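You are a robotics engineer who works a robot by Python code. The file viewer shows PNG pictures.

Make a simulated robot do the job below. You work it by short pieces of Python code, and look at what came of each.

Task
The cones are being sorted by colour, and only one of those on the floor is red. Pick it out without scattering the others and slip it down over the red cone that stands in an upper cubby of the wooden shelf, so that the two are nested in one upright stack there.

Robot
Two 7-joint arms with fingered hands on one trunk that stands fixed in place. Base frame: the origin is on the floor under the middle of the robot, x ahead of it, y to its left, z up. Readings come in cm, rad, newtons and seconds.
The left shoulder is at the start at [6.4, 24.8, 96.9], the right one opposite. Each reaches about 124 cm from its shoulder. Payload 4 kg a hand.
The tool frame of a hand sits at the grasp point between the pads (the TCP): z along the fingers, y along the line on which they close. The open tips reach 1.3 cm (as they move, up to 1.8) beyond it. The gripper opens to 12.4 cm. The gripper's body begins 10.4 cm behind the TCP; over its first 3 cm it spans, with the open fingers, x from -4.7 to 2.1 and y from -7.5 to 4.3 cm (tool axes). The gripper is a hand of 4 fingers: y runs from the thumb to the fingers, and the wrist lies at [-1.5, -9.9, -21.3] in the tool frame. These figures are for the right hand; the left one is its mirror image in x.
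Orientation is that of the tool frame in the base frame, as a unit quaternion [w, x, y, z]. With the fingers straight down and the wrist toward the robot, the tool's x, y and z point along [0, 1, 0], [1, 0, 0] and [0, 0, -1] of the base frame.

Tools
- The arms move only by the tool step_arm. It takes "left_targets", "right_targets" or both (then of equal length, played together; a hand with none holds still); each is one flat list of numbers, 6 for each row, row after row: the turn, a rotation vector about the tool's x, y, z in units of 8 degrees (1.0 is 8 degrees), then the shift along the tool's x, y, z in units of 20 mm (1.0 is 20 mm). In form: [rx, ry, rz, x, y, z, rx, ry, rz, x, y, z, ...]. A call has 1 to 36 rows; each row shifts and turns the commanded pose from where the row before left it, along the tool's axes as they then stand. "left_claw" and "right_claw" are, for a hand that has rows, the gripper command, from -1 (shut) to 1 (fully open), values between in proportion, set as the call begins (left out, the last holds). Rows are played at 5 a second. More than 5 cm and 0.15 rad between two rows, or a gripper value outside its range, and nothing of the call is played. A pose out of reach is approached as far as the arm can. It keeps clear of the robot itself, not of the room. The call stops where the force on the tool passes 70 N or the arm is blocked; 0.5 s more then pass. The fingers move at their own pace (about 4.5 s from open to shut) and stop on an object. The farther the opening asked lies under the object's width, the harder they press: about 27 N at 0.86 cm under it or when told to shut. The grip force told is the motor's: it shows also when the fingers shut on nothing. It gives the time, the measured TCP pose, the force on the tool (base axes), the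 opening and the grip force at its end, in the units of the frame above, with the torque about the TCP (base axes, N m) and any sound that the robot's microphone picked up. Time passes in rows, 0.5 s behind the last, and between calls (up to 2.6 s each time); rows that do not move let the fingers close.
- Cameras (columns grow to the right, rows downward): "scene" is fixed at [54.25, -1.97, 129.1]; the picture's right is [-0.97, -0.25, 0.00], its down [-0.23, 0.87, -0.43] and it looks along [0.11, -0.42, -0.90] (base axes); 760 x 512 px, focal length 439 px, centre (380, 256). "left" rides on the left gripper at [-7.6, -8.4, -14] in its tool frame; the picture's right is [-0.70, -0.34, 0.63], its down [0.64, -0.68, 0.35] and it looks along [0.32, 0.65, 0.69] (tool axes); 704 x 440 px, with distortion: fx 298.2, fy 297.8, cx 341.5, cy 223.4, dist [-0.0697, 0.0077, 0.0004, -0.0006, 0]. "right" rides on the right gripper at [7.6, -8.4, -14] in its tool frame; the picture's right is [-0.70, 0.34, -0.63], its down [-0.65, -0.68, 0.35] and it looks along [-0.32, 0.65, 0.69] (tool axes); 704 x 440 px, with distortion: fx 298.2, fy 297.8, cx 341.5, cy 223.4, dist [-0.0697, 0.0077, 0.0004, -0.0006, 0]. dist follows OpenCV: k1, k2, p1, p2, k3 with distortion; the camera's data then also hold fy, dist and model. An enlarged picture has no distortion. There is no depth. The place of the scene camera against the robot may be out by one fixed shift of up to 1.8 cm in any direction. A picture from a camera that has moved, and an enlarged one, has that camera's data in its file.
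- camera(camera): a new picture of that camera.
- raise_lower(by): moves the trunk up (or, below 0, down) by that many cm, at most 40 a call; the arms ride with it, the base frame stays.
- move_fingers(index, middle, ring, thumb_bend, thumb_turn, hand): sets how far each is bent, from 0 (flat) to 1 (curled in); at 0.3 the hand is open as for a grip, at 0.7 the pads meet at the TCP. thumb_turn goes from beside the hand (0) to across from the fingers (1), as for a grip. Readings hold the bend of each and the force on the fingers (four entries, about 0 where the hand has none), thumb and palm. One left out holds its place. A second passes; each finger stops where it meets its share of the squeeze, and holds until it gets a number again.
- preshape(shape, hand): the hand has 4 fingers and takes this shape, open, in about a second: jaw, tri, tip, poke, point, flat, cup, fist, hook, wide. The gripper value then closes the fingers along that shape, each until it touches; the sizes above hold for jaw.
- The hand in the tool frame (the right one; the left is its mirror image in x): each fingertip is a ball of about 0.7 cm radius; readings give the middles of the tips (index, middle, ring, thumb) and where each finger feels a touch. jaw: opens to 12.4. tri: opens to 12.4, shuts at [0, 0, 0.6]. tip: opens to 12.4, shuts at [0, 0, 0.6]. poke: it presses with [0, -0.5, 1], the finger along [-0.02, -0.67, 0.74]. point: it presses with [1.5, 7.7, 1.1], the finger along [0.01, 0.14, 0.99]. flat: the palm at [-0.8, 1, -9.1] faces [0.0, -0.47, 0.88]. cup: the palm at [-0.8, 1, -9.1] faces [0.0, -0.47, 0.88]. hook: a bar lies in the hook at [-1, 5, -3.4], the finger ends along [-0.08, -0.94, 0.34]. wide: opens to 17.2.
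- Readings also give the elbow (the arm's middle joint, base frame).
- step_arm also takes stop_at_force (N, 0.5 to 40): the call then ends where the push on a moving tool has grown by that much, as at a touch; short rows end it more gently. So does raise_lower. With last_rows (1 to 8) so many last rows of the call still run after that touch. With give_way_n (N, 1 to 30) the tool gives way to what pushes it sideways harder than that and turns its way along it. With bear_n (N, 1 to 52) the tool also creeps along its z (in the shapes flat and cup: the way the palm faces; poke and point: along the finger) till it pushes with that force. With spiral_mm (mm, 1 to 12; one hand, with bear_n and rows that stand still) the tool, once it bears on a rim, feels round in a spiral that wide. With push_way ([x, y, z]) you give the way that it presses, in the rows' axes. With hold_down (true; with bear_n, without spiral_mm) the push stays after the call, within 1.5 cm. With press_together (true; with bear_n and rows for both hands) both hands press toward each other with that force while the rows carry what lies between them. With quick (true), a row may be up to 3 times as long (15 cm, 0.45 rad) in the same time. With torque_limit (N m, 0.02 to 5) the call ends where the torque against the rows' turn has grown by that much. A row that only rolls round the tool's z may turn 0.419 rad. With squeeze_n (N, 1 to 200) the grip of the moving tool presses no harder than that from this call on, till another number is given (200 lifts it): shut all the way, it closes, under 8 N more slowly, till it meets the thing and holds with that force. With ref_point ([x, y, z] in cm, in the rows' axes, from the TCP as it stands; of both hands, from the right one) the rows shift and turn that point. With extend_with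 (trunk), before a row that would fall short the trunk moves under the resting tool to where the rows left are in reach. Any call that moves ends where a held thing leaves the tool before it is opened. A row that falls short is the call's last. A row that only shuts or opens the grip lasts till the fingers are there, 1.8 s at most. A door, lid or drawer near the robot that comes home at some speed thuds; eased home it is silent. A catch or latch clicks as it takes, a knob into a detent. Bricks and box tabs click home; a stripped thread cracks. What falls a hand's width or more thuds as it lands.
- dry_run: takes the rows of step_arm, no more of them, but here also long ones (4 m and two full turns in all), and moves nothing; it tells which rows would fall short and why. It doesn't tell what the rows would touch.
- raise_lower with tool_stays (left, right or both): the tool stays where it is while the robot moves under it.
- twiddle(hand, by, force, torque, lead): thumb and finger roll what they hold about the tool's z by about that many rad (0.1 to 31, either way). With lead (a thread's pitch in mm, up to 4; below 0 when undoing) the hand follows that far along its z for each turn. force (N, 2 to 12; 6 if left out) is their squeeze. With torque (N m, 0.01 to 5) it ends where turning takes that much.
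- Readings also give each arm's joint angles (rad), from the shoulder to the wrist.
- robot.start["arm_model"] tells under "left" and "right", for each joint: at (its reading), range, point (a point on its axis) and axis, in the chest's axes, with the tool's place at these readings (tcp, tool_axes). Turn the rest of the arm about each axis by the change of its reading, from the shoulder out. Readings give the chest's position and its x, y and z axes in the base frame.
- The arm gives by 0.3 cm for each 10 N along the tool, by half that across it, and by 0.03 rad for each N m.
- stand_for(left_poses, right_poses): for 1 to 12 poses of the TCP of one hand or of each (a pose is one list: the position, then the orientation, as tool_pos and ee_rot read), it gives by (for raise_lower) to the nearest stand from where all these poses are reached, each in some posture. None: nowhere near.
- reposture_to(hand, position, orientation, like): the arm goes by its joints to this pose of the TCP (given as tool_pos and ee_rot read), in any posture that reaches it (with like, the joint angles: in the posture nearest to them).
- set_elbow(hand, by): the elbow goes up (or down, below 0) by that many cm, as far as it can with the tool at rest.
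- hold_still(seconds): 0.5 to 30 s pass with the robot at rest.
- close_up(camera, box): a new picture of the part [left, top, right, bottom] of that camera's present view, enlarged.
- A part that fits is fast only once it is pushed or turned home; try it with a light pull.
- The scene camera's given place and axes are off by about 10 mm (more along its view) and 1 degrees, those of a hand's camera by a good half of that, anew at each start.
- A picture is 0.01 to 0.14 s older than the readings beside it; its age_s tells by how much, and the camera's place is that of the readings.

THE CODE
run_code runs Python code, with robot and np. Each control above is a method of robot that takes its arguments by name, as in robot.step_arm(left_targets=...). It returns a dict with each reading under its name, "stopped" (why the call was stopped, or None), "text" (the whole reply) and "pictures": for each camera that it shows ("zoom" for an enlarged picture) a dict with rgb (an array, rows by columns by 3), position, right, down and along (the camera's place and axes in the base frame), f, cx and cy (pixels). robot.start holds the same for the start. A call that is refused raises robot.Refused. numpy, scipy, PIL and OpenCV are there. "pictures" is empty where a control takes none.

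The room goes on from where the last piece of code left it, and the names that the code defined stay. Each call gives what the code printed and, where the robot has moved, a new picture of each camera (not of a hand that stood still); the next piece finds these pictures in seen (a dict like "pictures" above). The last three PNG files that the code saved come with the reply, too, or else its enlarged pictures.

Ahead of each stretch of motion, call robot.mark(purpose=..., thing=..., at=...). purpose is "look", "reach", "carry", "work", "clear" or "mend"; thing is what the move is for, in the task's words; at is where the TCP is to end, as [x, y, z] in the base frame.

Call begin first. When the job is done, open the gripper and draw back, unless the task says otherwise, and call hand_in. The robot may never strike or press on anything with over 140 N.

Request:
begin()

```text
The code runs in /workdir/runs/start0.
time_s: 0.0
left_tool_pos: [88.55, 11.65, 67.9]
left_ee_rot: [-0.002, 0.707, 0.707, 0.0]
left_ft_force: [0.3, -0.5, -0.1]
left_wrist_torque: [-0.01, -0.02, -0.02]
left_finger_gap: 12.38
left_grip_force: 0.1
left_shape: jaw
left_bend: [0.3, 0.3, 0.3, 0.3, 0.98]
left_finger forces: [0.1, 0.0, 0.0, 0.1, 0.1, 0.0]
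left_fingertips: [[-0.83, 6.9, 0.5], [0.95, 6.93, 0.53], [2.61, 7.06, 0.02], [-0.04, -6.93, 0.12]]
left_joint angles: [1.068, 0.262, -0.518, 1.656, 0.304, -1.655, 0.525]
left_elbow: [44.94, 36.6, 63.89]
right_tool_pos: [54.08, -48.99, 77.2]
right_ee_rot: [-0.001, 0.707, 0.707, 0.0]
right_ft_force: [-0.2, 0.4, 0.6]
right_wrist_torque: [-0.02, -0.01, 0.01]
right_finger_gap: 12.37
right_grip_force: 0.2
right_shape: jaw
right_bend: [0.3, 0.3, 0.3, 0.3, 0.98]
right_finger forces: [0.1, 0.0, 0.1, 0.0, 0.1, 0.0]
right_fingertips: [[0.78, 6.93, 0.47], [-0.94, 6.89, 0.43], [-2.61, 6.99, 0.0], [-0.05, -6.94, 0.08]]
right_joint angles: [0.534, 1.951, -0.428, 2.354, 1.194, -0.744, 0.941]
right_elbow: [4.75, -73.82, 115.08]
trunk travel left (down, up): [-14.2, 33.6]
chest position: [3.2, -0.21, 97.8]
chest axes: [[0.9629, 0.001, -0.2698], [-0.0002, 1.0, 0.0029], [0.2698, -0.0027, 0.9629]]
at 0 s; pictures: scene, right, left
```

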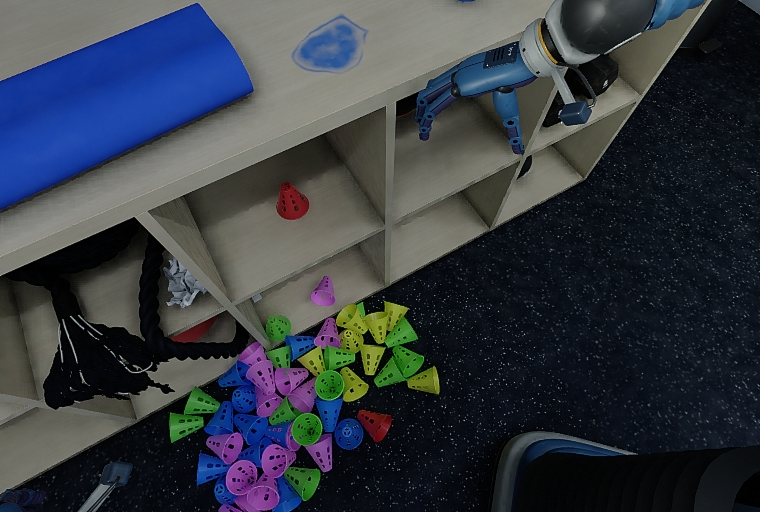

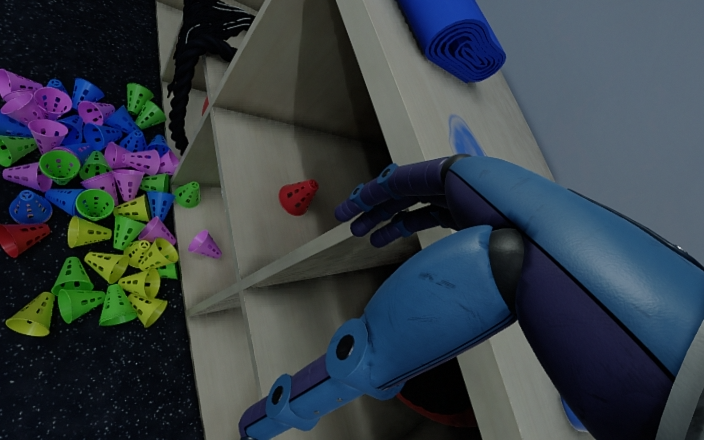

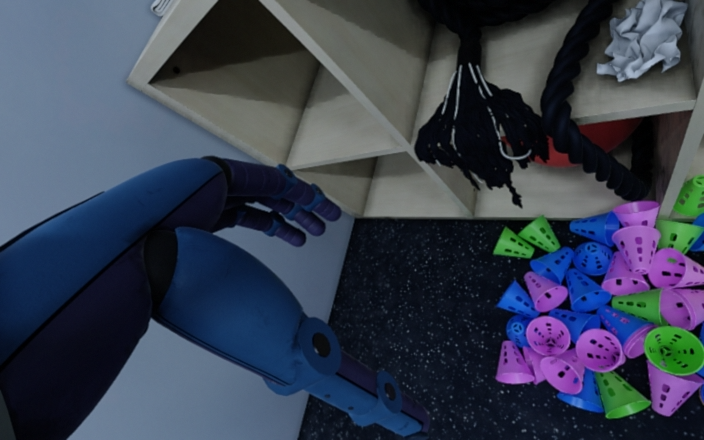

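```python
import json
S=robot.start
print(S.keys())
for k,p in S['pictures'].items():
    print(k,{a:(b if a!='rgb' else b.shape) for a,b in p.items()})
print(json.dumps(S['arm_model'],default=lambda o: np.asarray(o).tolist()))
from PIL import Image
z1=robot.close_up(camera='scene',box=[320,380,430,470])
z2=robot.close_up(camera='scene',box=[240,160,350,240])
z3=robot.close_up(camera='right',box=[0,180,120,280])
for z in (z1,z2,z3):
    print(z['text']); print({a:(b if a!='rgb' else b.shape) for a,b in z['pictures']['zoom'].items()})
```

```text
dict_keys(['stopped', 'text', 'time_s', 'left_tool_pos', 'left_ee_rot', 'left_ft_force', 'left_wrist_torque', 'left_finger_gap', 'left_grip_force', 'left_shape', 'left_bend', 'left_finger forces', 'left_fingertips', 'left_joint angles', 'left_elbow', 'right_tool_pos', 'right_ee_rot', 'right_ft_force', 'right_wrist_torque', 'right_finger_gap', 'right_grip_force', 'right_shape', 'right_bend', 'right_finger forces', 'right_fingertips', 'right_joint angles', 'right_elbow', 'trunk travel left (down, up)', 'chest position', 'chest axes', 'pictures', 'arm_model'])
scene {'position': array([ 54.25,  -1.97, 129.1 ]), 'right': array([-0.9673, -0.2538,  0.    ]), 'down': array([-0.2292,  0.8736, -0.4292]), 'along': array([ 0.1089, -0.4152, -0.9032]), 'f': 439.3, 'cx': 380.0, 'cy': 256.0, 'age_s': 0.08, 'rgb': (512, 760, 3)}
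right {'position': array([ 45.83, -41.54,  91.03]), 'right': array([ 0.3383, -0.6962,  0.6332]), 'down': array([-0.6813, -0.6454, -0.3454]), 'along': array([ 0.649 , -0.3145, -0.6927]), 'f': 298.2, 'cx': 341.5, 'cy': 223.4, 'fy': 297.8, 'dist': array([-0.0697,  0.0077,  0.0004, -0.0006,  0.    ]), 'model': 'radial', 'age_s': 0.036, 'rgb': (440, 704, 3)}
left {'position': array([80.21,  4.11, 81.83]), 'right': array([-0.3372, -0.6966, -0.6333]), 'down': array([-0.6829,  0.644 , -0.3447]), 'along': array([ 0.6479,  0.3162, -0.6929]), 'f': 298.2, 'cx': 341.5, 'cy': 223.4, 'fy': 297.8, 'dist': array([-0.0697,  0.0077,  0.0004, -0.0006,  0.    ]), 'model': 'radial', 'age_s': 0.031, 'rgb': (440, 704, 3)}
{"left": {"at": [1.06762, 0.26232, -0.51836, 1.65614, 0.30351, -1.65422, 0.52569], "range": [[-1.15192, 2.96706], [-0.40143, 2.56563], [-2.56563, 2.56563], [0.03491, 2.51327], [-2.86234, 2.86234], [-2.00713, 2.00713], [-3.00197, 3.00197]], "point": [[3.5, 16.56, 0.05], [3.5, 25.09, 0.03], [16.74, 29.1, -7.18], [49.56, 36.73, -21.44], [59.77, 29.88, -11.54], [74.57, 13.65, 12.61], [78.96, 13.63, 9.29]], "axis": [[-0.0008, -1.0, 0.0028], [0.4779, 0.0021, 0.8784], [-0.8486, -0.2574, 0.4623], [-0.0396, -0.8404, -0.5405], [-0.4533, 0.4972, -0.7398], [-0.3039, -0.8665, -0.3961], [-0.7973, 0.0037, 0.6036]], "slides": [false, false, false, false, false, false, false], "tcp": [89.93, 12.05, -5.19], "tool_axes": [[0.0012, 1.0, -0.0046], [0.9619, 0.0001, 0.2735], [0.2735, -0.0047, -0.9619]]}, "right": {"at": [0.53494, 1.95163, -0.42813, 2.35375, 1.19433, -0.74264, 0.94021], "range": [[-1.15192, 2.96706], [-0.40143, 2.56563], [-2.56563, 2.56563], [0.03491, 2.51327], [-2.86234, 2.86234], [-2.00713, 2.00713], [-3.00197, 3.00197]], "point": [[3.47, -15.99, 0.14], [3.46, -24.53, 0.17], [0.47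, -38.99, 5.18], [-2.93, -73.31, 17.38], [11.82, -67.75, 16.58], [38.88, -49.98, 12.36], [43.26, -50.0, 9.04]], "axis": [[-0.0008, -1.0, 0.0028], [-0.8578, -0.0008, -0.5139], [-0.1918, -0.9273, 0.3214], [-0.0776, 0.3408, 0.9369], [0.8288, 0.5444, -0.1294], [0.4868, -0.5875, 0.6464], [0.7971, -0.0038, -0.6038]], "slides": [false, false, false, false, false, false, false], "tcp": [54.23, -48.58, -5.45], "tool_axes": [[0.0015, 1.0, -0.0044], [0.962, -0.0002, 0.2732], [0.2732, -0.0047, -0.9619]]}}
5.69 times; it has an f, cx and cy of its own
{'position': array([ 54.25,  -1.97, 129.1 ]), 'right': array([-0.9673, -0.2538,  0.    ]), 'down': array([-0.2292,  0.8736, -0.4292]), 'along': array([ 0.1089, -0.4152, -0.9032]), 'f': 2499.3, 'cx': 408.4, 'cy': -705.4, 'age_s': 0.08, 'rgb': (512, 760, 3)}
6.40 times; it has an f, cx and cy of its own
{'position': array([ 54.25,  -1.97, 129.1 ]), 'right': array([-0.9673, -0.2538,  0.    ]), 'down': array([-0.2292,  0.8736, -0.4292]), 'along': array([ 0.1089, -0.4152, -0.9032]), 'f': 2811.7, 'cx': 924.0, 'cy': 614.4, 'age_s': 0.08, 'rgb': (512, 760, 3)}
4.01 times; it has an f, cx and cy of its own
{'position': array([ 45.83, -41.54,  91.03]), 'right': array([ 0.3383, -0.6962,  0.6332]), 'down': array([-0.6813, -0.6454, -0.3454]), 'along': array([ 0.649 , -0.3145, -0.6927]), 'f': 1194.6, 'cx': 1565.2, 'cy': 192.3, 'age_s': 0.036, 'rgb': (442, 704, 3)}
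at 0 s; pictures: 002_zoom.png, 003_zoom.png, 004_zoom.png
```

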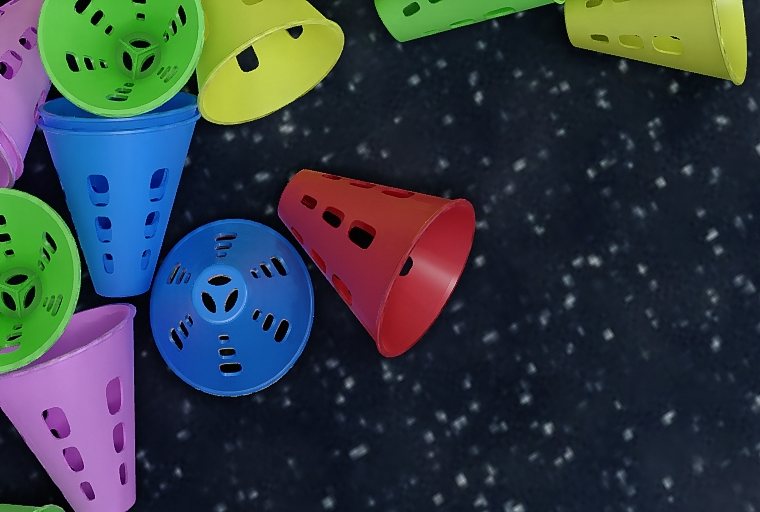

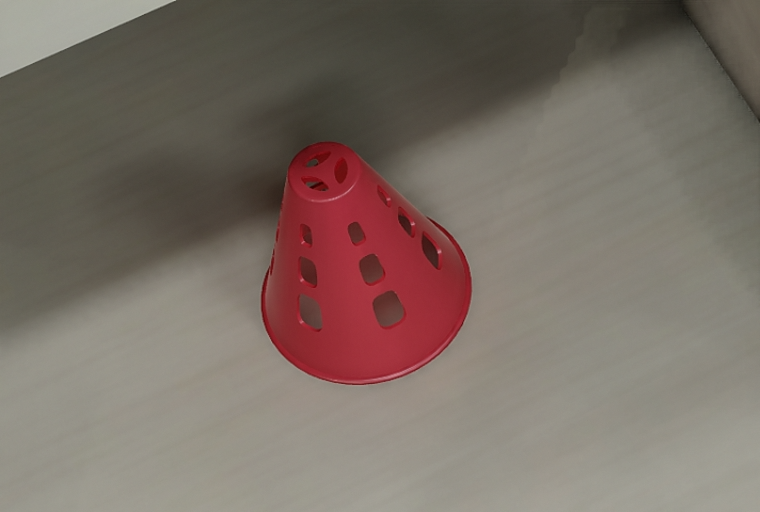

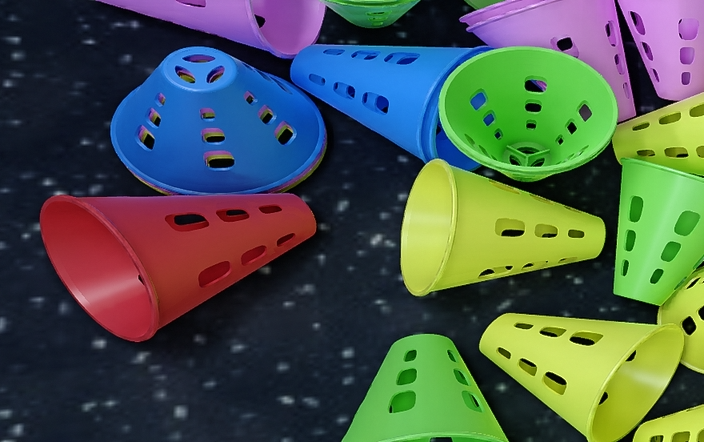

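```python
import cv2
from scipy.spatial.transform import Rotation as Rot
from scipy.optimize import least_squares
np.set_printoptions(precision=3,suppress=True,linewidth=160)
def camR(p): return np.stack([p['right'],p['down'],p['along']],1)
def ray(p,u,v):
    if 'dist' in p:
        K=np.array([[p['f'],0,p['cx']],[0,p['fy'],p['cy']],[0,0,1]])
        x,y=cv2.undistortPointsIter(np.array([[[u,v]]],float),K,np.array(p['dist']),None,None,(3,100,1e-9))[0,0]
    else:
        x,y=(u-p['cx'])/p['f'],(v-p['cy'])/p['f']
    d=camR(p)@np.array([x,y,1]); return np.array(p['position'],float),d/np.linalg.norm(d)
def proj(p,P):
    P=np.atleast_2d(P); c=(P-p['position'])@camR(p)
    x,y=c[:,0]/c[:,2],c[:,1]/c[:,2]
    if 'dist' in p:
        k1,k2,p1,p2,k3=p['dist']; r2=x*x+y*y; s=1+k1*r2+k2*r2**2+k3*r2**3
        x,y=x*s+2*p1*x*y+p2*(r2+2*x*x), y*s+p1*(r2+2*y*y)+2*p2*x*y
    return np.stack([p['f']*x+p['cx'],p.get('fy',p['f'])*y+p['cy']],1)
def onz(p,u,v,z):
    o,d=ray(p,u,v); return o+d*(z-o[2])/d[2]
def tri(*obs):
    A=np.zeros((3,3));b=np.zeros(3);rs=[]
    for p,u,v in obs:
        o,d=ray(p,u,v);M=np.eye(3)-np.outer(d,d);A+=M;b+=M@o;rs.append((o,M))
    P=np.linalg.solve(A,b); return P,[round(float(np.linalg.norm(M@(P-o))),2) for o,M in rs]
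P0=S['pictures']
Z1,Z2,Z3=[z['pictures']['zoom'] for z in (z1,z2,z3)]
print('blue top',tri((Z1,220,294),(Z3,199,68)))
print('red mouth',tri((Z1,426,277),(Z3,99,268)))
print('red tip',tri((Z1,292,192),(Z3,308,214)))
z4=robot.close_up(camera='right',box=[250,160,360,235]);Z4=z4['pictures']['zoom']
z5=robot.close_up(camera='scene',box=[110,70,450,330]);Z5=z5['pictures']['zoom']
z6=robot.close_up(camera='right',box=[140,0,480,330]);Z6=z6['pictures']['zoom']
```

```text
blue top (array([65.394, -7.611,  6.336]), [0.89, 0.89])
red mouth (array([ 56.537, -11.042,   0.578]), [0.88, 0.88])
red tip (array([ 64.076, -13.455,  -2.295]), [0.98, 0.98])
at 0 s; pictures: 005_zoom.png, 006_zoom.png, 007_zoom.png
```

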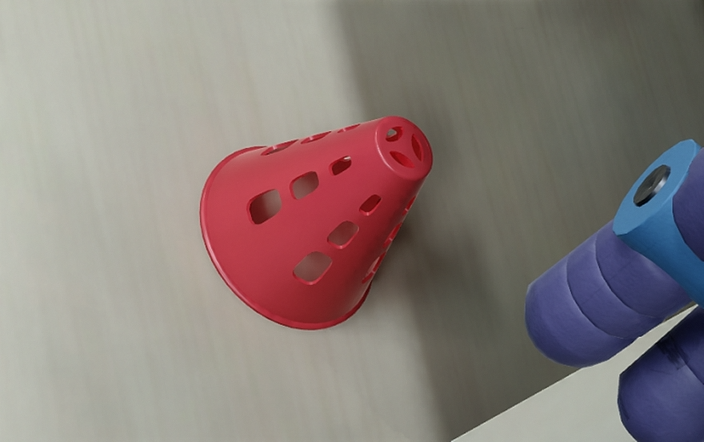

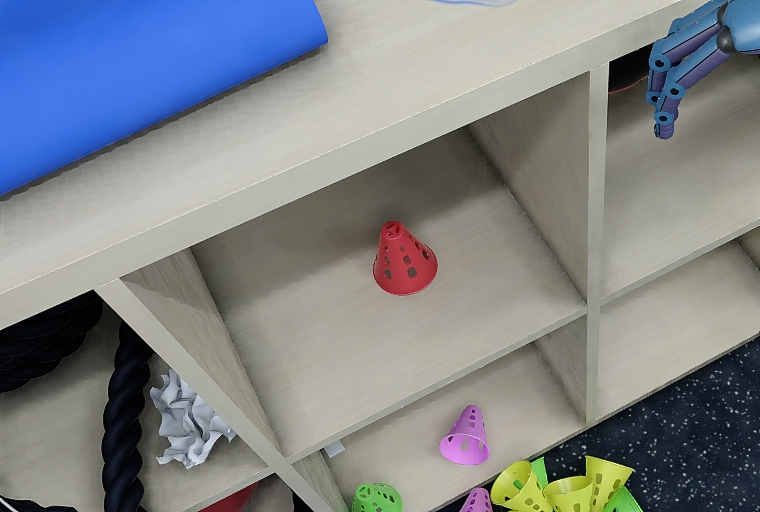

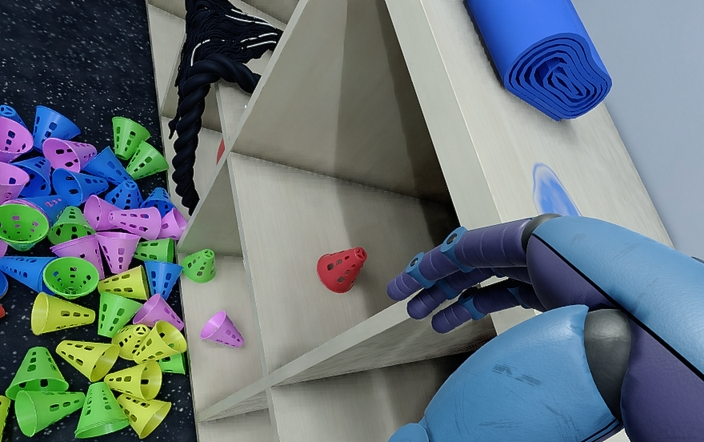

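```python
print('target top',tri((Z2,325,171),(Z4,404,148)))
print('shelf front left(+x) inner corner',tri((Z5,286,457),(Z6,230,153)))
print('shelf front right(-x) inner corner',tri((Z5,586,304),(Z6,271,373)))
z7=robot.close_up(camera='scene',box=[160,300,460,500]);Z7=z7['pictures']['zoom']
z8=robot.close_up(camera='right',box=[0,60,240,350]);Z8=z8['pictures']['zoom']
z9=robot.close_up(camera='left',box=[480,170,704,430]);Z9=z9['pictures']['zoom']
```

```text
target top (array([ 88.985, -51.361,  47.262]), [0.51, 0.51])
shelf front left(+x) inner corner (array([ 94.179, -25.287,  37.951]), [0.58, 0.58])
shelf front right(-x) inner corner (array([ 66.632, -51.799,  39.87 ]), [0.79, 0.79])
at 0 s; pictures: 008_zoom.png, 009_zoom.png, 010_zoom.png
```

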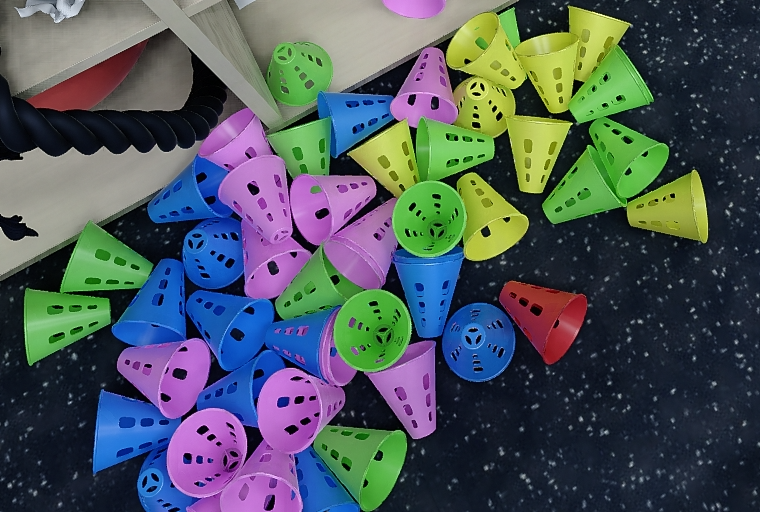

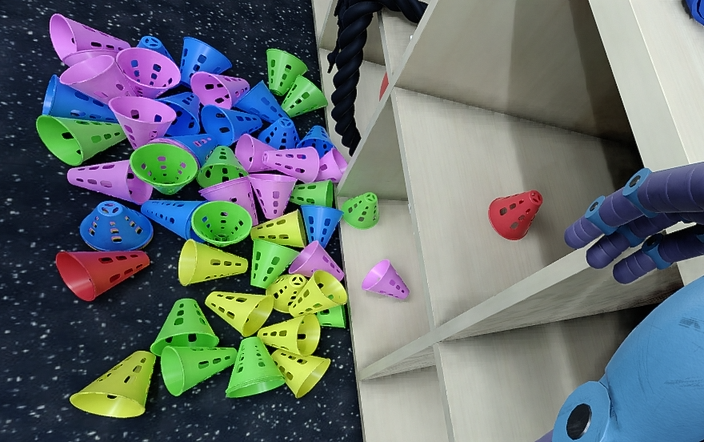

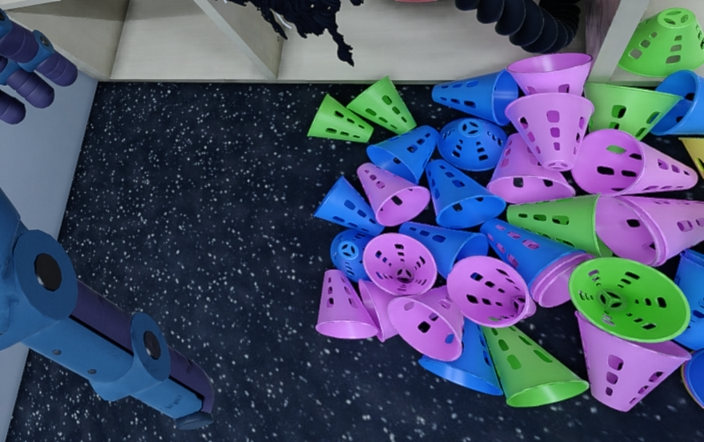

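```python
def zoom(cam,box): return robot.close_up(camera=cam,box=[int(b) for b in box])['pictures']['zoom']
def ortho(p,x0,x1,y0,y1,res=0.1,z=0):
    xs=np.arange(x0,x1,res);ys=np.arange(y1,y0,-res)
    X,Y=np.meshgrid(xs,ys);P=np.stack([X.ravel(),Y.ravel(),np.full(X.size,z)],1)
    uv=proj(p,P).astype(np.float32)-0.5*0
    dep=((P-p['position'])@p['along'])
    uv[dep<=0]=-10
    im=cv2.remap(np.ascontiguousarray(p['rgb']),uv[:,0].reshape(X.shape),uv[:,1].reshape(X.shape),cv2.INTER_LINEAR)
    h,w=p['rgb'].shape[:2]
    m=((uv[:,0]>2)&(uv[:,0]<w-3)&(uv[:,1]>2)&(uv[:,1]<h-3)).reshape(X.shape)
    return im,m
tiles={'scene':[zoom('scene',[x,y,x+190,y+128]) for x in (0,180,360,540) for y in (260,384)],
 'right':[zoom('right',[x,y,x+200,y+125]) for x in (0,) for y in (0,105,210,315)],
 'left':[zoom('left',[x,y,x+200,y+125]) for x in (320,504) for y in (200,315)]}
ext=(25,135,-55,35)
mos={}
for k,ts in tiles.items():
    acc=None
    for t in ts:
        im,m=ortho(t,*ext)
        if acc is None: acc=np.zeros_like(im);M=np.zeros_like(m)
        acc[m]=im[m];M|=m
    mos[k]=(acc,M); Image.fromarray(acc).save(f'mos_{k}.png')
```

```text
at 0 s; pictures: mos_scene.png, mos_right.png, mos_left.png
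```

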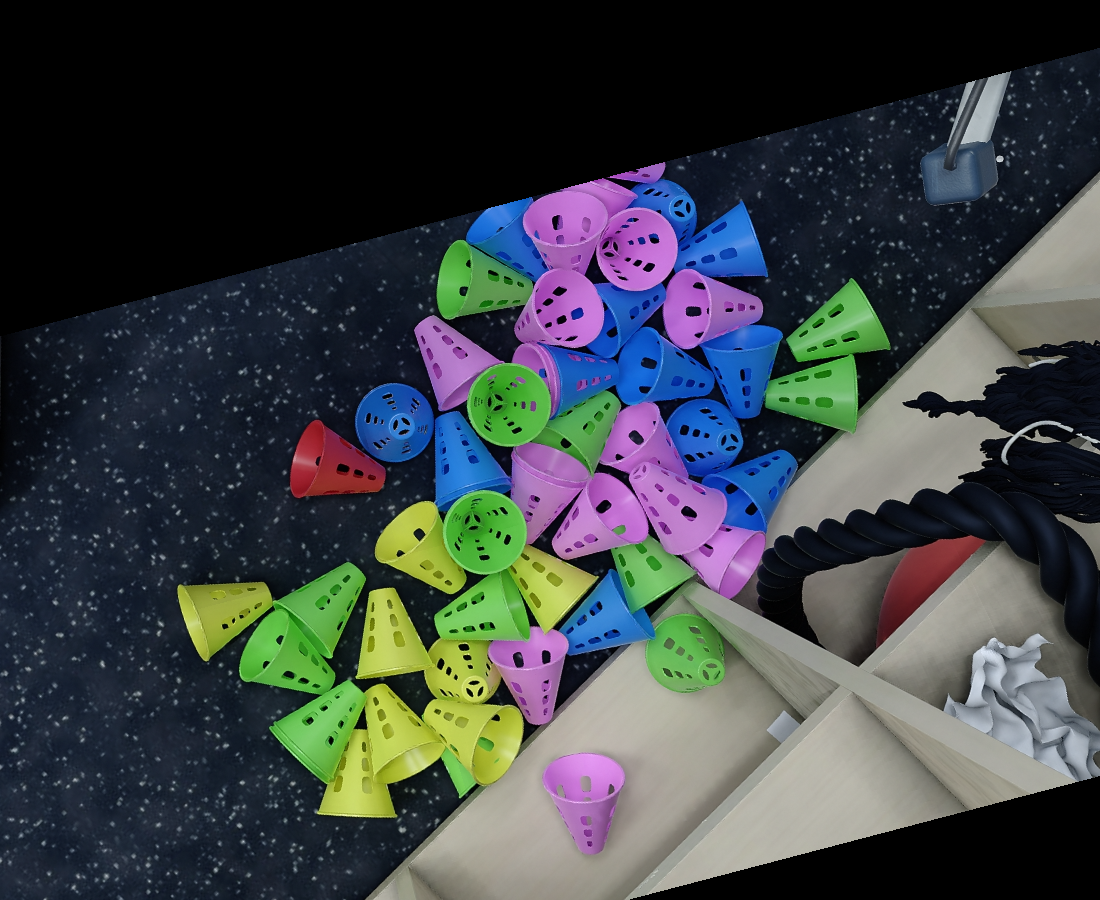

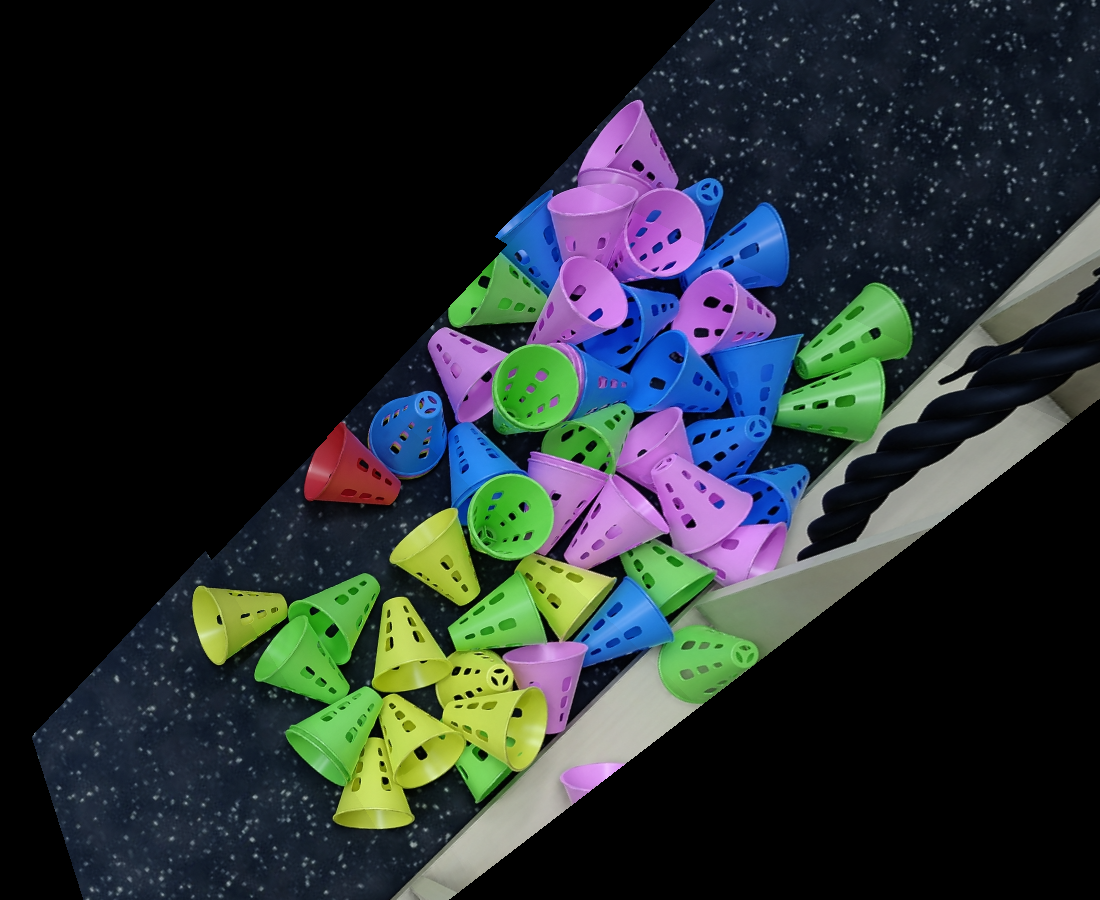

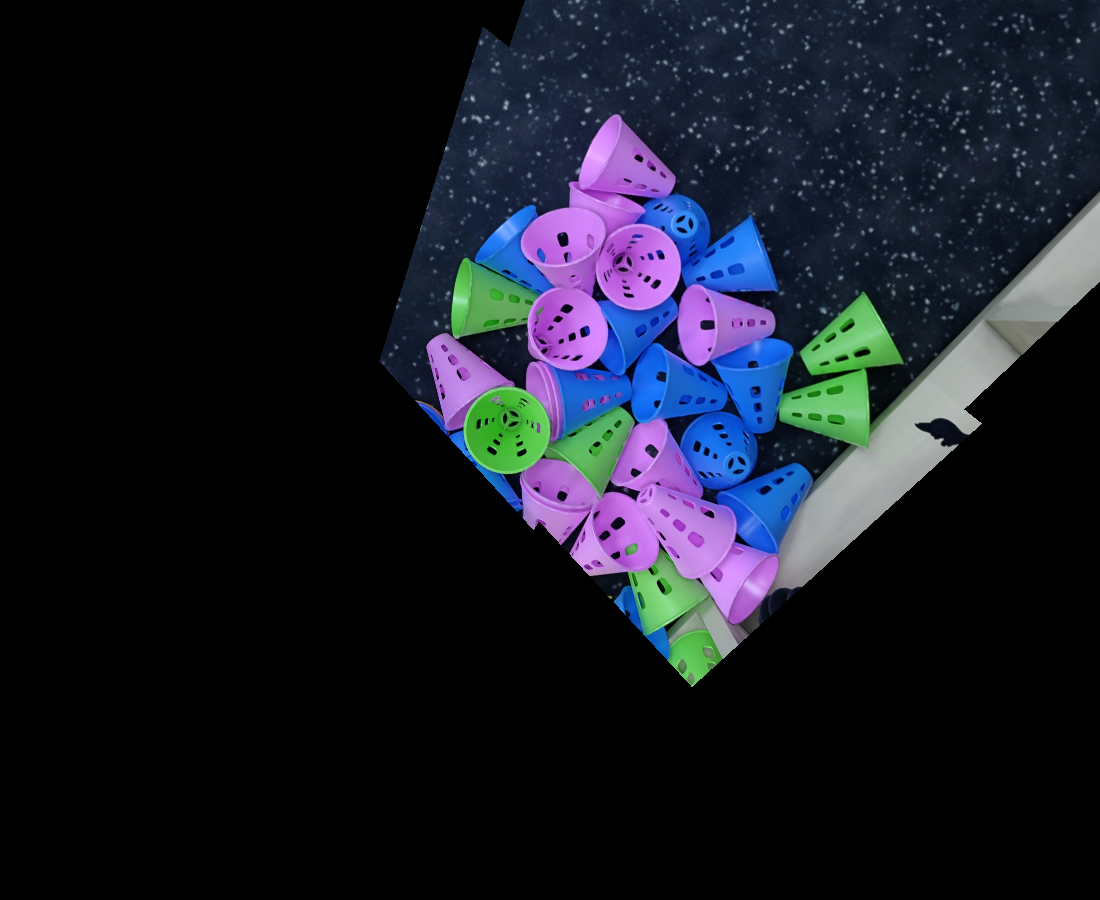

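```python
def floormask(im,M):
    hsv=cv2.cvtColor(im,cv2.COLOR_RGB2HSV)
    v=cv2.medianBlur(hsv[...,2],15)
    m=(v<75)&M&(v>3)
    return cv2.erode(m.astype(np.uint8),np.ones((9,9)))>0
def matchfloor(A,B,ext,res=0.1,h=25,s=35,step=40,thr=0.75):
    (a,Ma),(b,Mb)=A,B
    fa=floormask(a,Ma);fb=floormask(b,Mb)
    ga=cv2.GaussianBlur(cv2.cvtColor(a,cv2.COLOR_RGB2GRAY).astype(np.float32),(0,0),1.0);gb=cv2.GaussianBlur(cv2.cvtColor(b,cv2.COLOR_RGB2GRAY).astype(np.float32),(0,0),1.0)
    out=[]
    for y in range(h+s,a.shape[0]-h-s,step):
        for x in range(h+s,a.shape[1]-h-s,step):
            if not fa[y-h:y+h+1,x-h:x+h+1].all(): continue
            r=cv2.matchTemplate(gb[y-h-s:y+h+s+1,x-h-s:x+h+s+1],ga[y-h:y+h+1,x-h:x+h+1],cv2.TM_CCOEFF_NORMED)
            _,mx,_,(i,j)=cv2.minMaxLoc(r)
            if mx<thr or i in(0,2*s) or j in (0,2*s): continue
            di=0.5*(r[j,i-1]-r[j,i+1])/(r[j,i-1]-2*r[j,i]+r[j,i+1]);dj=0.5*(r[j-1,i]-r[j+1,i])/(r[j-1,i]-2*r[j,i]+r[j+1,i])
            x2,y2=x+i-s+di,y+j-s+dj
            if not fb[int(y2)-h:int(y2)+h+1,int(x2)-h:int(x2)+h+1].all(): continue
            out.append([ext[0]+x*res,ext[3]-y*res,ext[0]+x2*res,ext[3]-y2*res,mx])
    return np.array(out)
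FM={}
for a,b in (('scene','right'),('scene','left'),('right','left')):
    m=matchfloor(mos[a],mos[b],ext,step=30);FM[a,b]=m
    print(a,b,len(m)); print(np.c_[m[:,:2],m[:,2:4]-m[:,:2],m[:,4]][::max(1,len(m)//10)])
Zf1=zoom('scene',[400,80,540,170])
Zf2=zoom('right',[320,150,460,260])
Zf3=zoom('scene',[0,440,150,512])
print(S['right_tool_pos'])
```

```text
scene right 37
[[112.     20.      0.423  -2.603   0.979]
 [109.     14.      0.471  -2.491   0.977]
 [121.     11.      0.259  -2.514   0.965]
 [ 37.    -34.      1.399  -1.459   0.981]
 [ 34.    -37.      1.418  -1.418   0.991]
 [ 43.    -37.      1.348  -1.467   0.964]
 [ 34.    -40.      1.409  -1.401   0.996]
 [ 43.    -40.      1.334  -1.424   0.974]
 [ 34.    -43.      1.399  -1.379   0.994]
 [ 43.    -43.      1.33   -1.408   0.986]
 [ 34.    -46.      1.387  -1.369   0.986]
 [ 43.    -46.      1.322  -1.394   0.991]
 [ 52.    -46.      1.247  -1.422   0.968]]
scene left 16
[[112.     20.      1.16   -1.237   0.96 ]
 [103.     17.      1.24   -1.32    0.978]
 [106.     17.      1.218  -1.291   0.988]
 [109.     17.      1.203  -1.254   0.97 ]
 [112.     17.      1.188  -1.218   0.984]
 [106.     14.      1.262  -1.262   0.971]
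 [109.     14.      1.254  -1.224   0.964]
 [112.     14.      1.244  -1.206   0.972]
 [106.     11.      1.323  -1.241   0.971]
 [109.     11.      1.289  -1.213   0.988]
 [112.     11.      1.277  -1.17    0.977]
 [115.     11.      1.269  -1.141   0.971]
 [118.     11.      1.248  -1.103   0.969]
 [121.     11.      1.228  -1.067   0.97 ]
 [115.      8.      1.311  -1.12    0.983]
 [118.      8.      1.306  -1.085   0.987]]
right left 67
[[ 97.     29.      0.4     1.213   0.978]
 [115.     29.      0.63    1.601   0.972]
 [ 97.     26.      0.434   1.188   0.973]
 [115.     26.      0.666   1.506   0.973]
 [100.     23.      0.532   1.183   0.968]
 [118.     23.      0.742   1.538   0.948]
 [106.     20.      0.629   1.294   0.971]
 [124.     20.      0.874   1.645   0.963]
 [118.     17.      0.821   1.483   0.982]
 [115.     14.      0.814   1.405   0.979]
 [112.     11.      0.81    1.289   0.985]
 [121.      8.      0.978   1.442   0.956]]
[54.08, -48.99, 77.2]
at 0 s; pictures: 027_zoom.png, 028_zoom.png, 029_zoom.png
```

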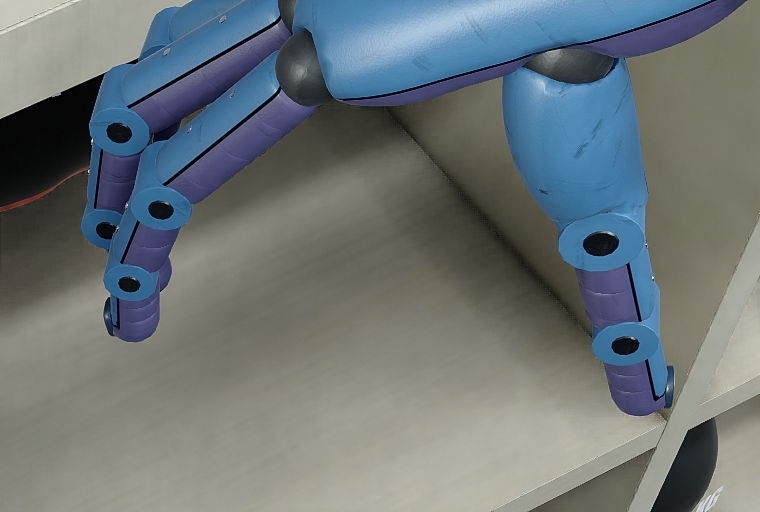

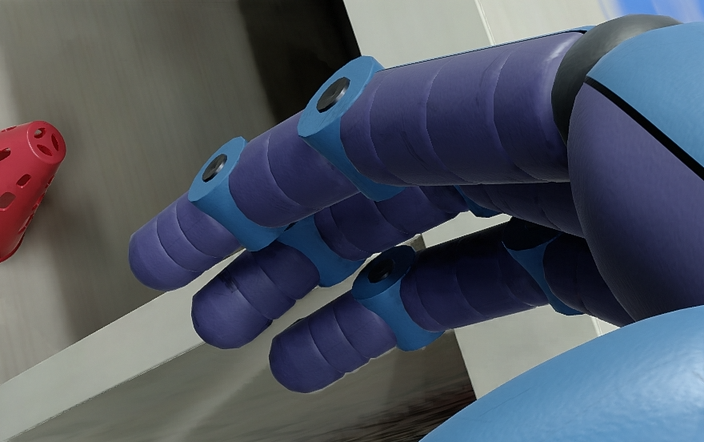

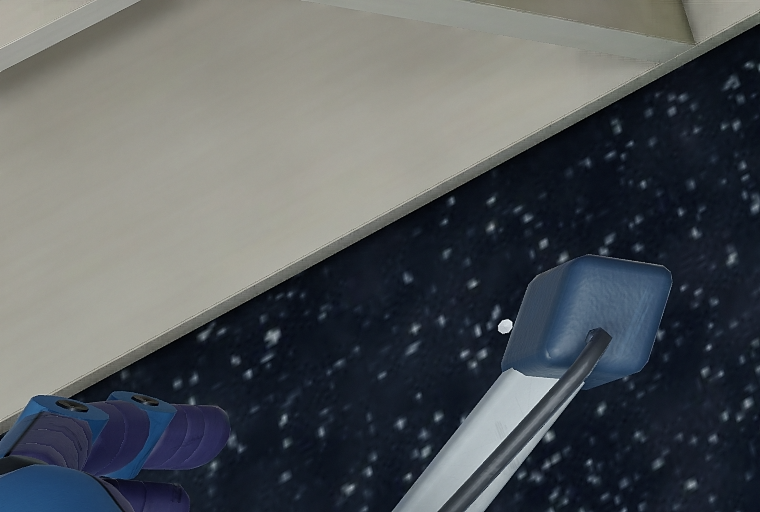

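```python
def q2R(q): return Rot.from_quat([q[1],q[2],q[3],q[0]]).as_matrix()
def R2q(R):
    q=Rot.from_matrix(R).as_quat(); return [float(q[3]),float(q[0]),float(q[1]),float(q[2])]
def pose(r,h='right'): return np.array(r[h+'_tool_pos'],float),q2R(r[h+'_ee_rot'])
def tipsW(r,h='right'):
    p,R=pose(r,h); return p+np.array(r[h+'_fingertips'])@R.T
def corr(p,e):
    q=dict(p);R=camR(p);U,_,Vt=np.linalg.svd(R);R=U@Vt
    q['position']=np.array(p['position'])+R@e[3:6]
    R2=R@Rot.from_rotvec(e[:3]).as_matrix()
    q['right'],q['down'],q['along']=R2.T
    return q
TR=tipsW(S);TL=tipsW(S,'left')
print(proj(Zf1,TR),proj(Zf2,TR),proj(Zf3,TL))
known=[('scene',Zf1,(136,320),TR[0]),('scene',Zf1,(638,391),TR[3]),
 ('right',Zf2,(162,258),TR[0]),('right',Zf2,(224,316),TR[1]),('right',Zf2,(302,361),TR[2]),('scene',Zf3,(200,435),TL[0])]
free=[[('scene',Z1,(220,294)),('right',Z3,(199,68))],
 [('scene',Z2,(325,171)),('right',Z4,(404,148))],
 [('scene',Z5,(286,457)),('right',Z6,(230,153))],
 [('scene',Z7,(196,242)),('left',Z9,(472,127))],
 [('scene',Z7,(286,55)),('left',Z9,(676,18))],
 [('scene',Z7,(152,483)),('left',Z9,(349,250))]]
floorobs=[]
for (a,b),m in FM.items():
    for r in m:
        pa={k:v for k,v in P0[a].items() if k not in('dist','fy')};pb={k:v for k,v in P0[b].items() if k not in('dist','fy')}
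        floorobs.append((a,pa,proj(pa,[r[0],r[1],0])[0],b,pb,proj(pb,[r[2],r[3],0])[0]))
names=['scene','right','left']
def resid(x,ret=False):
    E={n:x[6*i:6*i+6] for i,n in enumerate(names)};zf=x[18]
    r1=[];r2=[];r3=[];cache={}
    def C(n,p):
        k=(n,tuple(p['position']),p['f'],p['cx'],p['cy'])
        if k not in cache: cache[k]=corr(p,E[n])
        return cache[k]
    for a,pa,ua,b,pb,ub in floorobs:
        r1+=list((onz(C(a,pa),*ua,zf)-onz(C(b,pb),*ub,zf))[:2]/0.08)
    for n,p,uv,P in known:
        o,d=ray(C(n,p),*uv);r2+=list(np.cross(d,P-o)/0.12)
    for f in free:
        ob=[(C(n,p),*uv) for n,p,uv in f];P,_=tri(*ob)
        for o_ in ob:
            o,d=ray(*o_);r3+=list(np.cross(d,P-o)/0.08)
    pr=list(x[0:3]/0.012)+list(x[3:6]/1.2)+list(x[6:9]/0.007)+list(x[9:12]/0.4)+list(x[12:15]/0.007)+list(x[15:18]/0.4)+[zf/0.3]
    if ret: return [np.sqrt(np.mean(np.square(r))) for r in (r1,r2,r3,pr)]
    return np.array(r1+r2+r3+pr)
sol=least_squares(resid,np.zeros(19),loss='soft_l1',x_scale=np.r_[[.01]*3,[1]*3,[.01]*3,[1]*3,[.01]*3,[1]*3,1]);x=sol.x
print(x[:18].reshape(3,6),x[18],resid(x,True))
E={n:x[6*i:6*i+6] for i,n in enumerate(names)}
for f in free: print(tri(*[(corr(p,E[n]),*uv) for n,p,uv in f]))
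cs=lambda p:corr(p,E['scene']);cr=lambda p:corr(p,E['right']);cl=lambda p:corr(p,E['left'])
print('red mouth',tri((cs(Z1),426,277),(cr(Z3),99,268)))
print('red tip',tri((cs(Z1),292,192),(cr(Z3),308,214)))
print('shelf front right(-x) inner corner',tri((cs(Z5),586,304),(cr(Z6),271,373)))
```

```text
[[ 75.73  276.81 ]
 [ 90.581 230.669]
 [101.069 175.88 ]
 [574.616 343.37 ]] [[ 195.266  236.035]
 [ 258.033  296.542]
 [ 333.014  341.331]
 [-131.045 1097.227]] [[178.637 358.715]
 [135.918 437.776]
 [ 74.531 514.266]
 [661.712 562.08 ]]
[[ 0.003 -0.005 -0.003 -1.117 -1.297  1.117]
 [ 0.011 -0.    -0.     0.635 -0.113 -0.131]
 [ 0.01  -0.003  0.005 -0.017  0.142 -0.175]] 0.06039998910986618 [np.float64(0.15052836331280411), np.float64(0.3505816252743954), np.float64(0.4088489522914859), np.float64(0.7788677189265955)]
(array([66.304, -8.613,  9.354]), [0.03, 0.03])
(array([ 90.387, -51.666,  47.814]), [0.02, 0.02])
(array([ 94.731, -25.592,  39.647]), [0.08, 0.08])
(array([96.764, -9.938,  9.068]), [0.06, 0.06])
(array([ 94.745, -31.006,   9.815]), [0.08, 0.08])
(array([92.526, 11.848,  7.575]), [0.04, 0.04])
red mouth (array([ 57.719, -12.037,   3.865]), [0.02, 0.02])
red tip (array([ 65.096, -14.31 ,   0.987]), [0.12, 0.12])
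shelf front right(-x) inner corner (array([ 68.139, -52.351,  40.027]), [0.09, 0.09])
at 0 s; pictures: none, as the robot has not moved
```

```python
def redmask(p):
    im=p['rgb'].astype(int);r,g,b=im[...,0],im[...,1],im[...,2]
    m=((r>g*1.55+8)&(r>b*1.25+5)&(r>50)).astype(np.uint8)
    return m
def hullpts(p,seed=None,n=60):
    m=redmask(p);m=cv2.morphologyEx(m,cv2.MORPH_OPEN,np.ones((3,3)))
    N,lab,st,_=cv2.connectedComponentsWithStats(m);k=1+np.argmax(st[1:,4])
    ys,xs=np.nonzero(lab==k);return cv2.convexHull(np.c_[xs,ys].astype(np.float32))[:,0]+0.5
def basis(a):
    a=a/np.linalg.norm(a);t=np.cross(a,[0,0,1.]) if abs(a[2])<0.9 else np.cross(a,[1.,0,0]);t/=np.linalg.norm(t);return a,t,np.cross(a,t)
def circ(c,a,r,n=90):
    a,t,s=basis(np.array(a,float));th=np.linspace(0,2*np.pi,n,endpoint=False);return c+r*(np.outer(np.cos(th),t)+np.outer(np.sin(th),s))
def conepts(c,a,Rb,Rt,H):
    a=np.array(a,float)/np.linalg.norm(a)
    return np.r_[circ(c,a,Rb),circ(c+0.15*a,a,Rb),circ(c+a*H,a,Rt)]
ang=np.linspace(0,2*np.pi,72,endpoint=False);DIRS=np.c_[np.cos(ang),np.sin(ang)]
def supp(uv): return (uv@DIRS.T).max(0)
def azel(az,el): return np.array([np.cos(az)*np.cos(el),np.sin(az)*np.cos(el),np.sin(el)])
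obsT=[(cs(Z2),supp(hullpts(Z2))),(cr(Z4),supp(hullpts(Z4)))]
f=lambda x:np.concatenate([supp(proj(p,conepts(x[:3],[0,0,1],*x[3:])))-s for p,s in obsT])
s=least_squares(f,[90.4,-51.6,40,3.8,1.2,7.8],loss='soft_l1');print(s.x,np.std(s.fun));TG=s.x
obsF=[(cs(Z1),supp(hullpts(Z1))),(cr(Z3),supp(hullpts(Z3)))]
f=lambda x:np.concatenate([supp(proj(p,conepts(x[:3],azel(x[3],x[4]),*x[5:])))-s for p,s in obsF])
s=least_squares(f,[57.7,-12,3.8,-0.3,-0.33,3.8,1.2,7.8],loss='soft_l1');print(s.x,np.degrees(s.x[3:5]),np.std(s.fun));FC=s.x
def overlay(p,curves,name,col=(0,255,255)):
    im=np.ascontiguousarray(p['rgb']).copy()
    for c in curves:
        c=np.atleast_2d(c);c=c[(c-p['position'])@p['along']>0.5]
        if len(c)==0: continue
        for u,v in proj(p,c):
            if abs(u)<5000 and abs(v)<5000: cv2.circle(im,(int(u),int(v)),1,col,-1)
    Image.fromarray(im).save(name)
overlay(cs(Z1),[conepts(FC[:3],azel(*FC[3:5]),*FC[5:])],'o1.png')
overlay(cr(Z4),[conepts(TG[:3],[0,0,1],*TG[3:])],'o2.png')
A=np.array([94.731,-25.592,39.9]);B=np.array([68.139,-52.351,39.9])
A=onz(cs(Z5),286,457,39.9);B=onz(cs(Z5),586,304,39.9)
su=(A-B)/np.linalg.norm(A-B);sn=np.array([su[1],-su[0],0]) # into the shelf
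print(A,B,su,sn,np.linalg.norm(A-B))
def onfront(p,u,v):
    o,d=ray(p,u,v);P=o+d*((B-o)@sn)/(d@sn);return P,(P-B)@su
for uv in [(119,279),(589,70),(587,34),(607,63),(586,424)]: print(uv,onfront(cs(Z5),*uv))
print('target depth,lat',(TG[:3]-B)@sn,(TG[:3]-B)@su)
```

```text
[ 90.398 -51.662  39.889   3.876   1.219   7.971] 0.802828457684632
[ 57.634 -12.011   3.641  -0.299  -0.319   3.9     1.152   8.037] [-17.129 -18.272] 0.5748142201826912
[ 94.691 -25.586  39.9  ] [ 68.086 -52.345  39.9  ] [0.705 0.709 0.   ] [ 0.709 -0.705  0.   ] 37.73359402111952
(119, 279) (array([ 94.865, -25.411,  77.039]), np.float64(37.980185856723686))
(589, 70) (array([ 68.073, -52.359,  77.107]), np.float64(-0.019672362402821))
(587, 34) (array([ 68.223, -52.207,  80.864]), np.float64(0.1939344171110782))
(607, 63) (array([ 66.9  , -53.538,  77.001]), np.float64(-1.682224185567479))
(586, 424) (array([ 67.901, -52.532,   1.509]), np.float64(-0.26330129667368607))
target depth,lat 15.34129698875228 16.215197027163057
at 0 s; pictures: o1.png, o2.png
```

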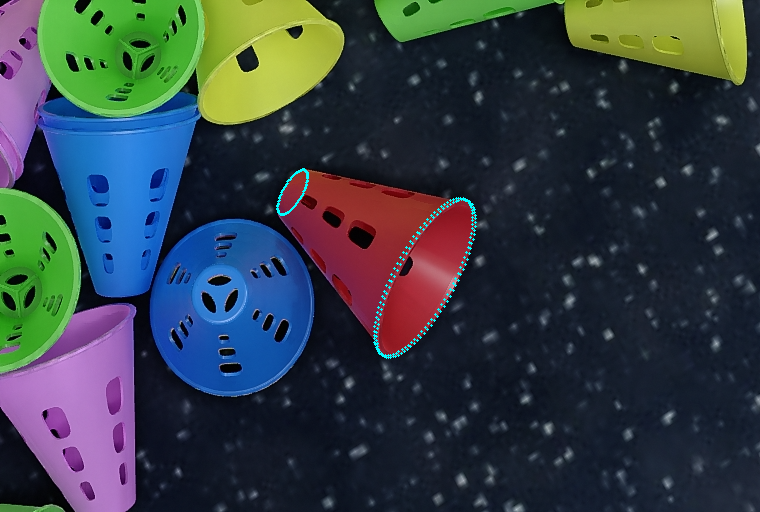

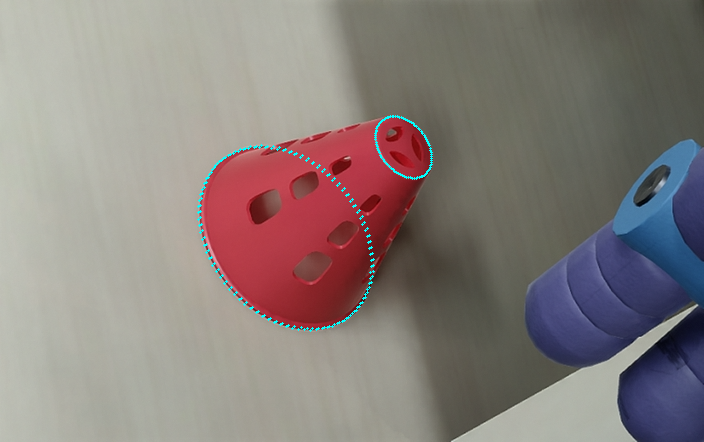

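```python
p0,R0=pose(S)
toT=lambda P:(P-p0)@R0
Zf4=zoom('right',[220,290,420,440])
for n,a,b in [('iDIP',(129,284),(Zf2,214,167)),('iPIP',(161,209),(Zf2,333,94)),('tMid',(600,243),(P0['right'],345,347)),('tDist',(625,345),(P0['right'],275,398)),('tbase',(570,55),(P0['right'],505,265))]:
    P,e=tri((cs(Zf1),*a),(cr(b[0]),b[1],b[2]));print(n,toT(P),e)
def onTx(p,u,v,xx):
    o,d=ray(p,u,v);o=toT(o);d=d@R0;return o+d*(xx-o[0])/d[0]
print('iMCP',onTx(cs(Zf1),308,68,1.2),'mPIP',onTx(cs(Zf1),119,132,0),'mDIP',onTx(cs(Zf1),105,230,-0.1))
print('green1 rim centre',tri((cs(Z7),429,218),(cr(Z8),222,221)))
print('green2 rim centre',tri((cs(Z7),372,330),(cr(Z8),164,163),(cl(Z9),629,299)))
Zh=zoom('scene',[400,0,680,170])
Zb=zoom('scene',[470,380,760,512])
print(onz(cs(P0['scene']),492,500,0),onz(cs(P0['scene']),510,435,0),onz(cs(P0['scene']),492,500,25),onz(cs(P0['scene']),510,435,25))
```

```text
iDIP [ 1.651  7.06  -1.832] [0.0, 0.0]
iPIP [ 1.825  6.46  -4.955] [0.0, 0.0]
tMid [ 1.334 -4.328 -6.189] [0.01, 0.01]
tDist [ 0.851 -5.984 -2.29 ] [0.08, 0.08]
tbase [  1.028  -2.247 -11.377] [0.01, 0.01]
iMCP [ 1.2    3.522 -9.738] mPIP [ 0.     8.001 -5.416] mDIP [-0.1    8.106 -1.745]
green1 rim centre (array([ 74.142, -18.456,   8.798]), [0.02, 0.02])
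green2 rim centre (array([76.263, -6.575,  9.083]), [0.04, 0.05, 0.06])
[26.443 -3.015  0.   ] [ 24.077 -19.642   0.   ] [32.138 -3.067 25.   ] [ 30.232 -16.463  25.   ]
at 0 s; pictures: 030_zoom.png, 031_zoom.png, 032_zoom.png
```

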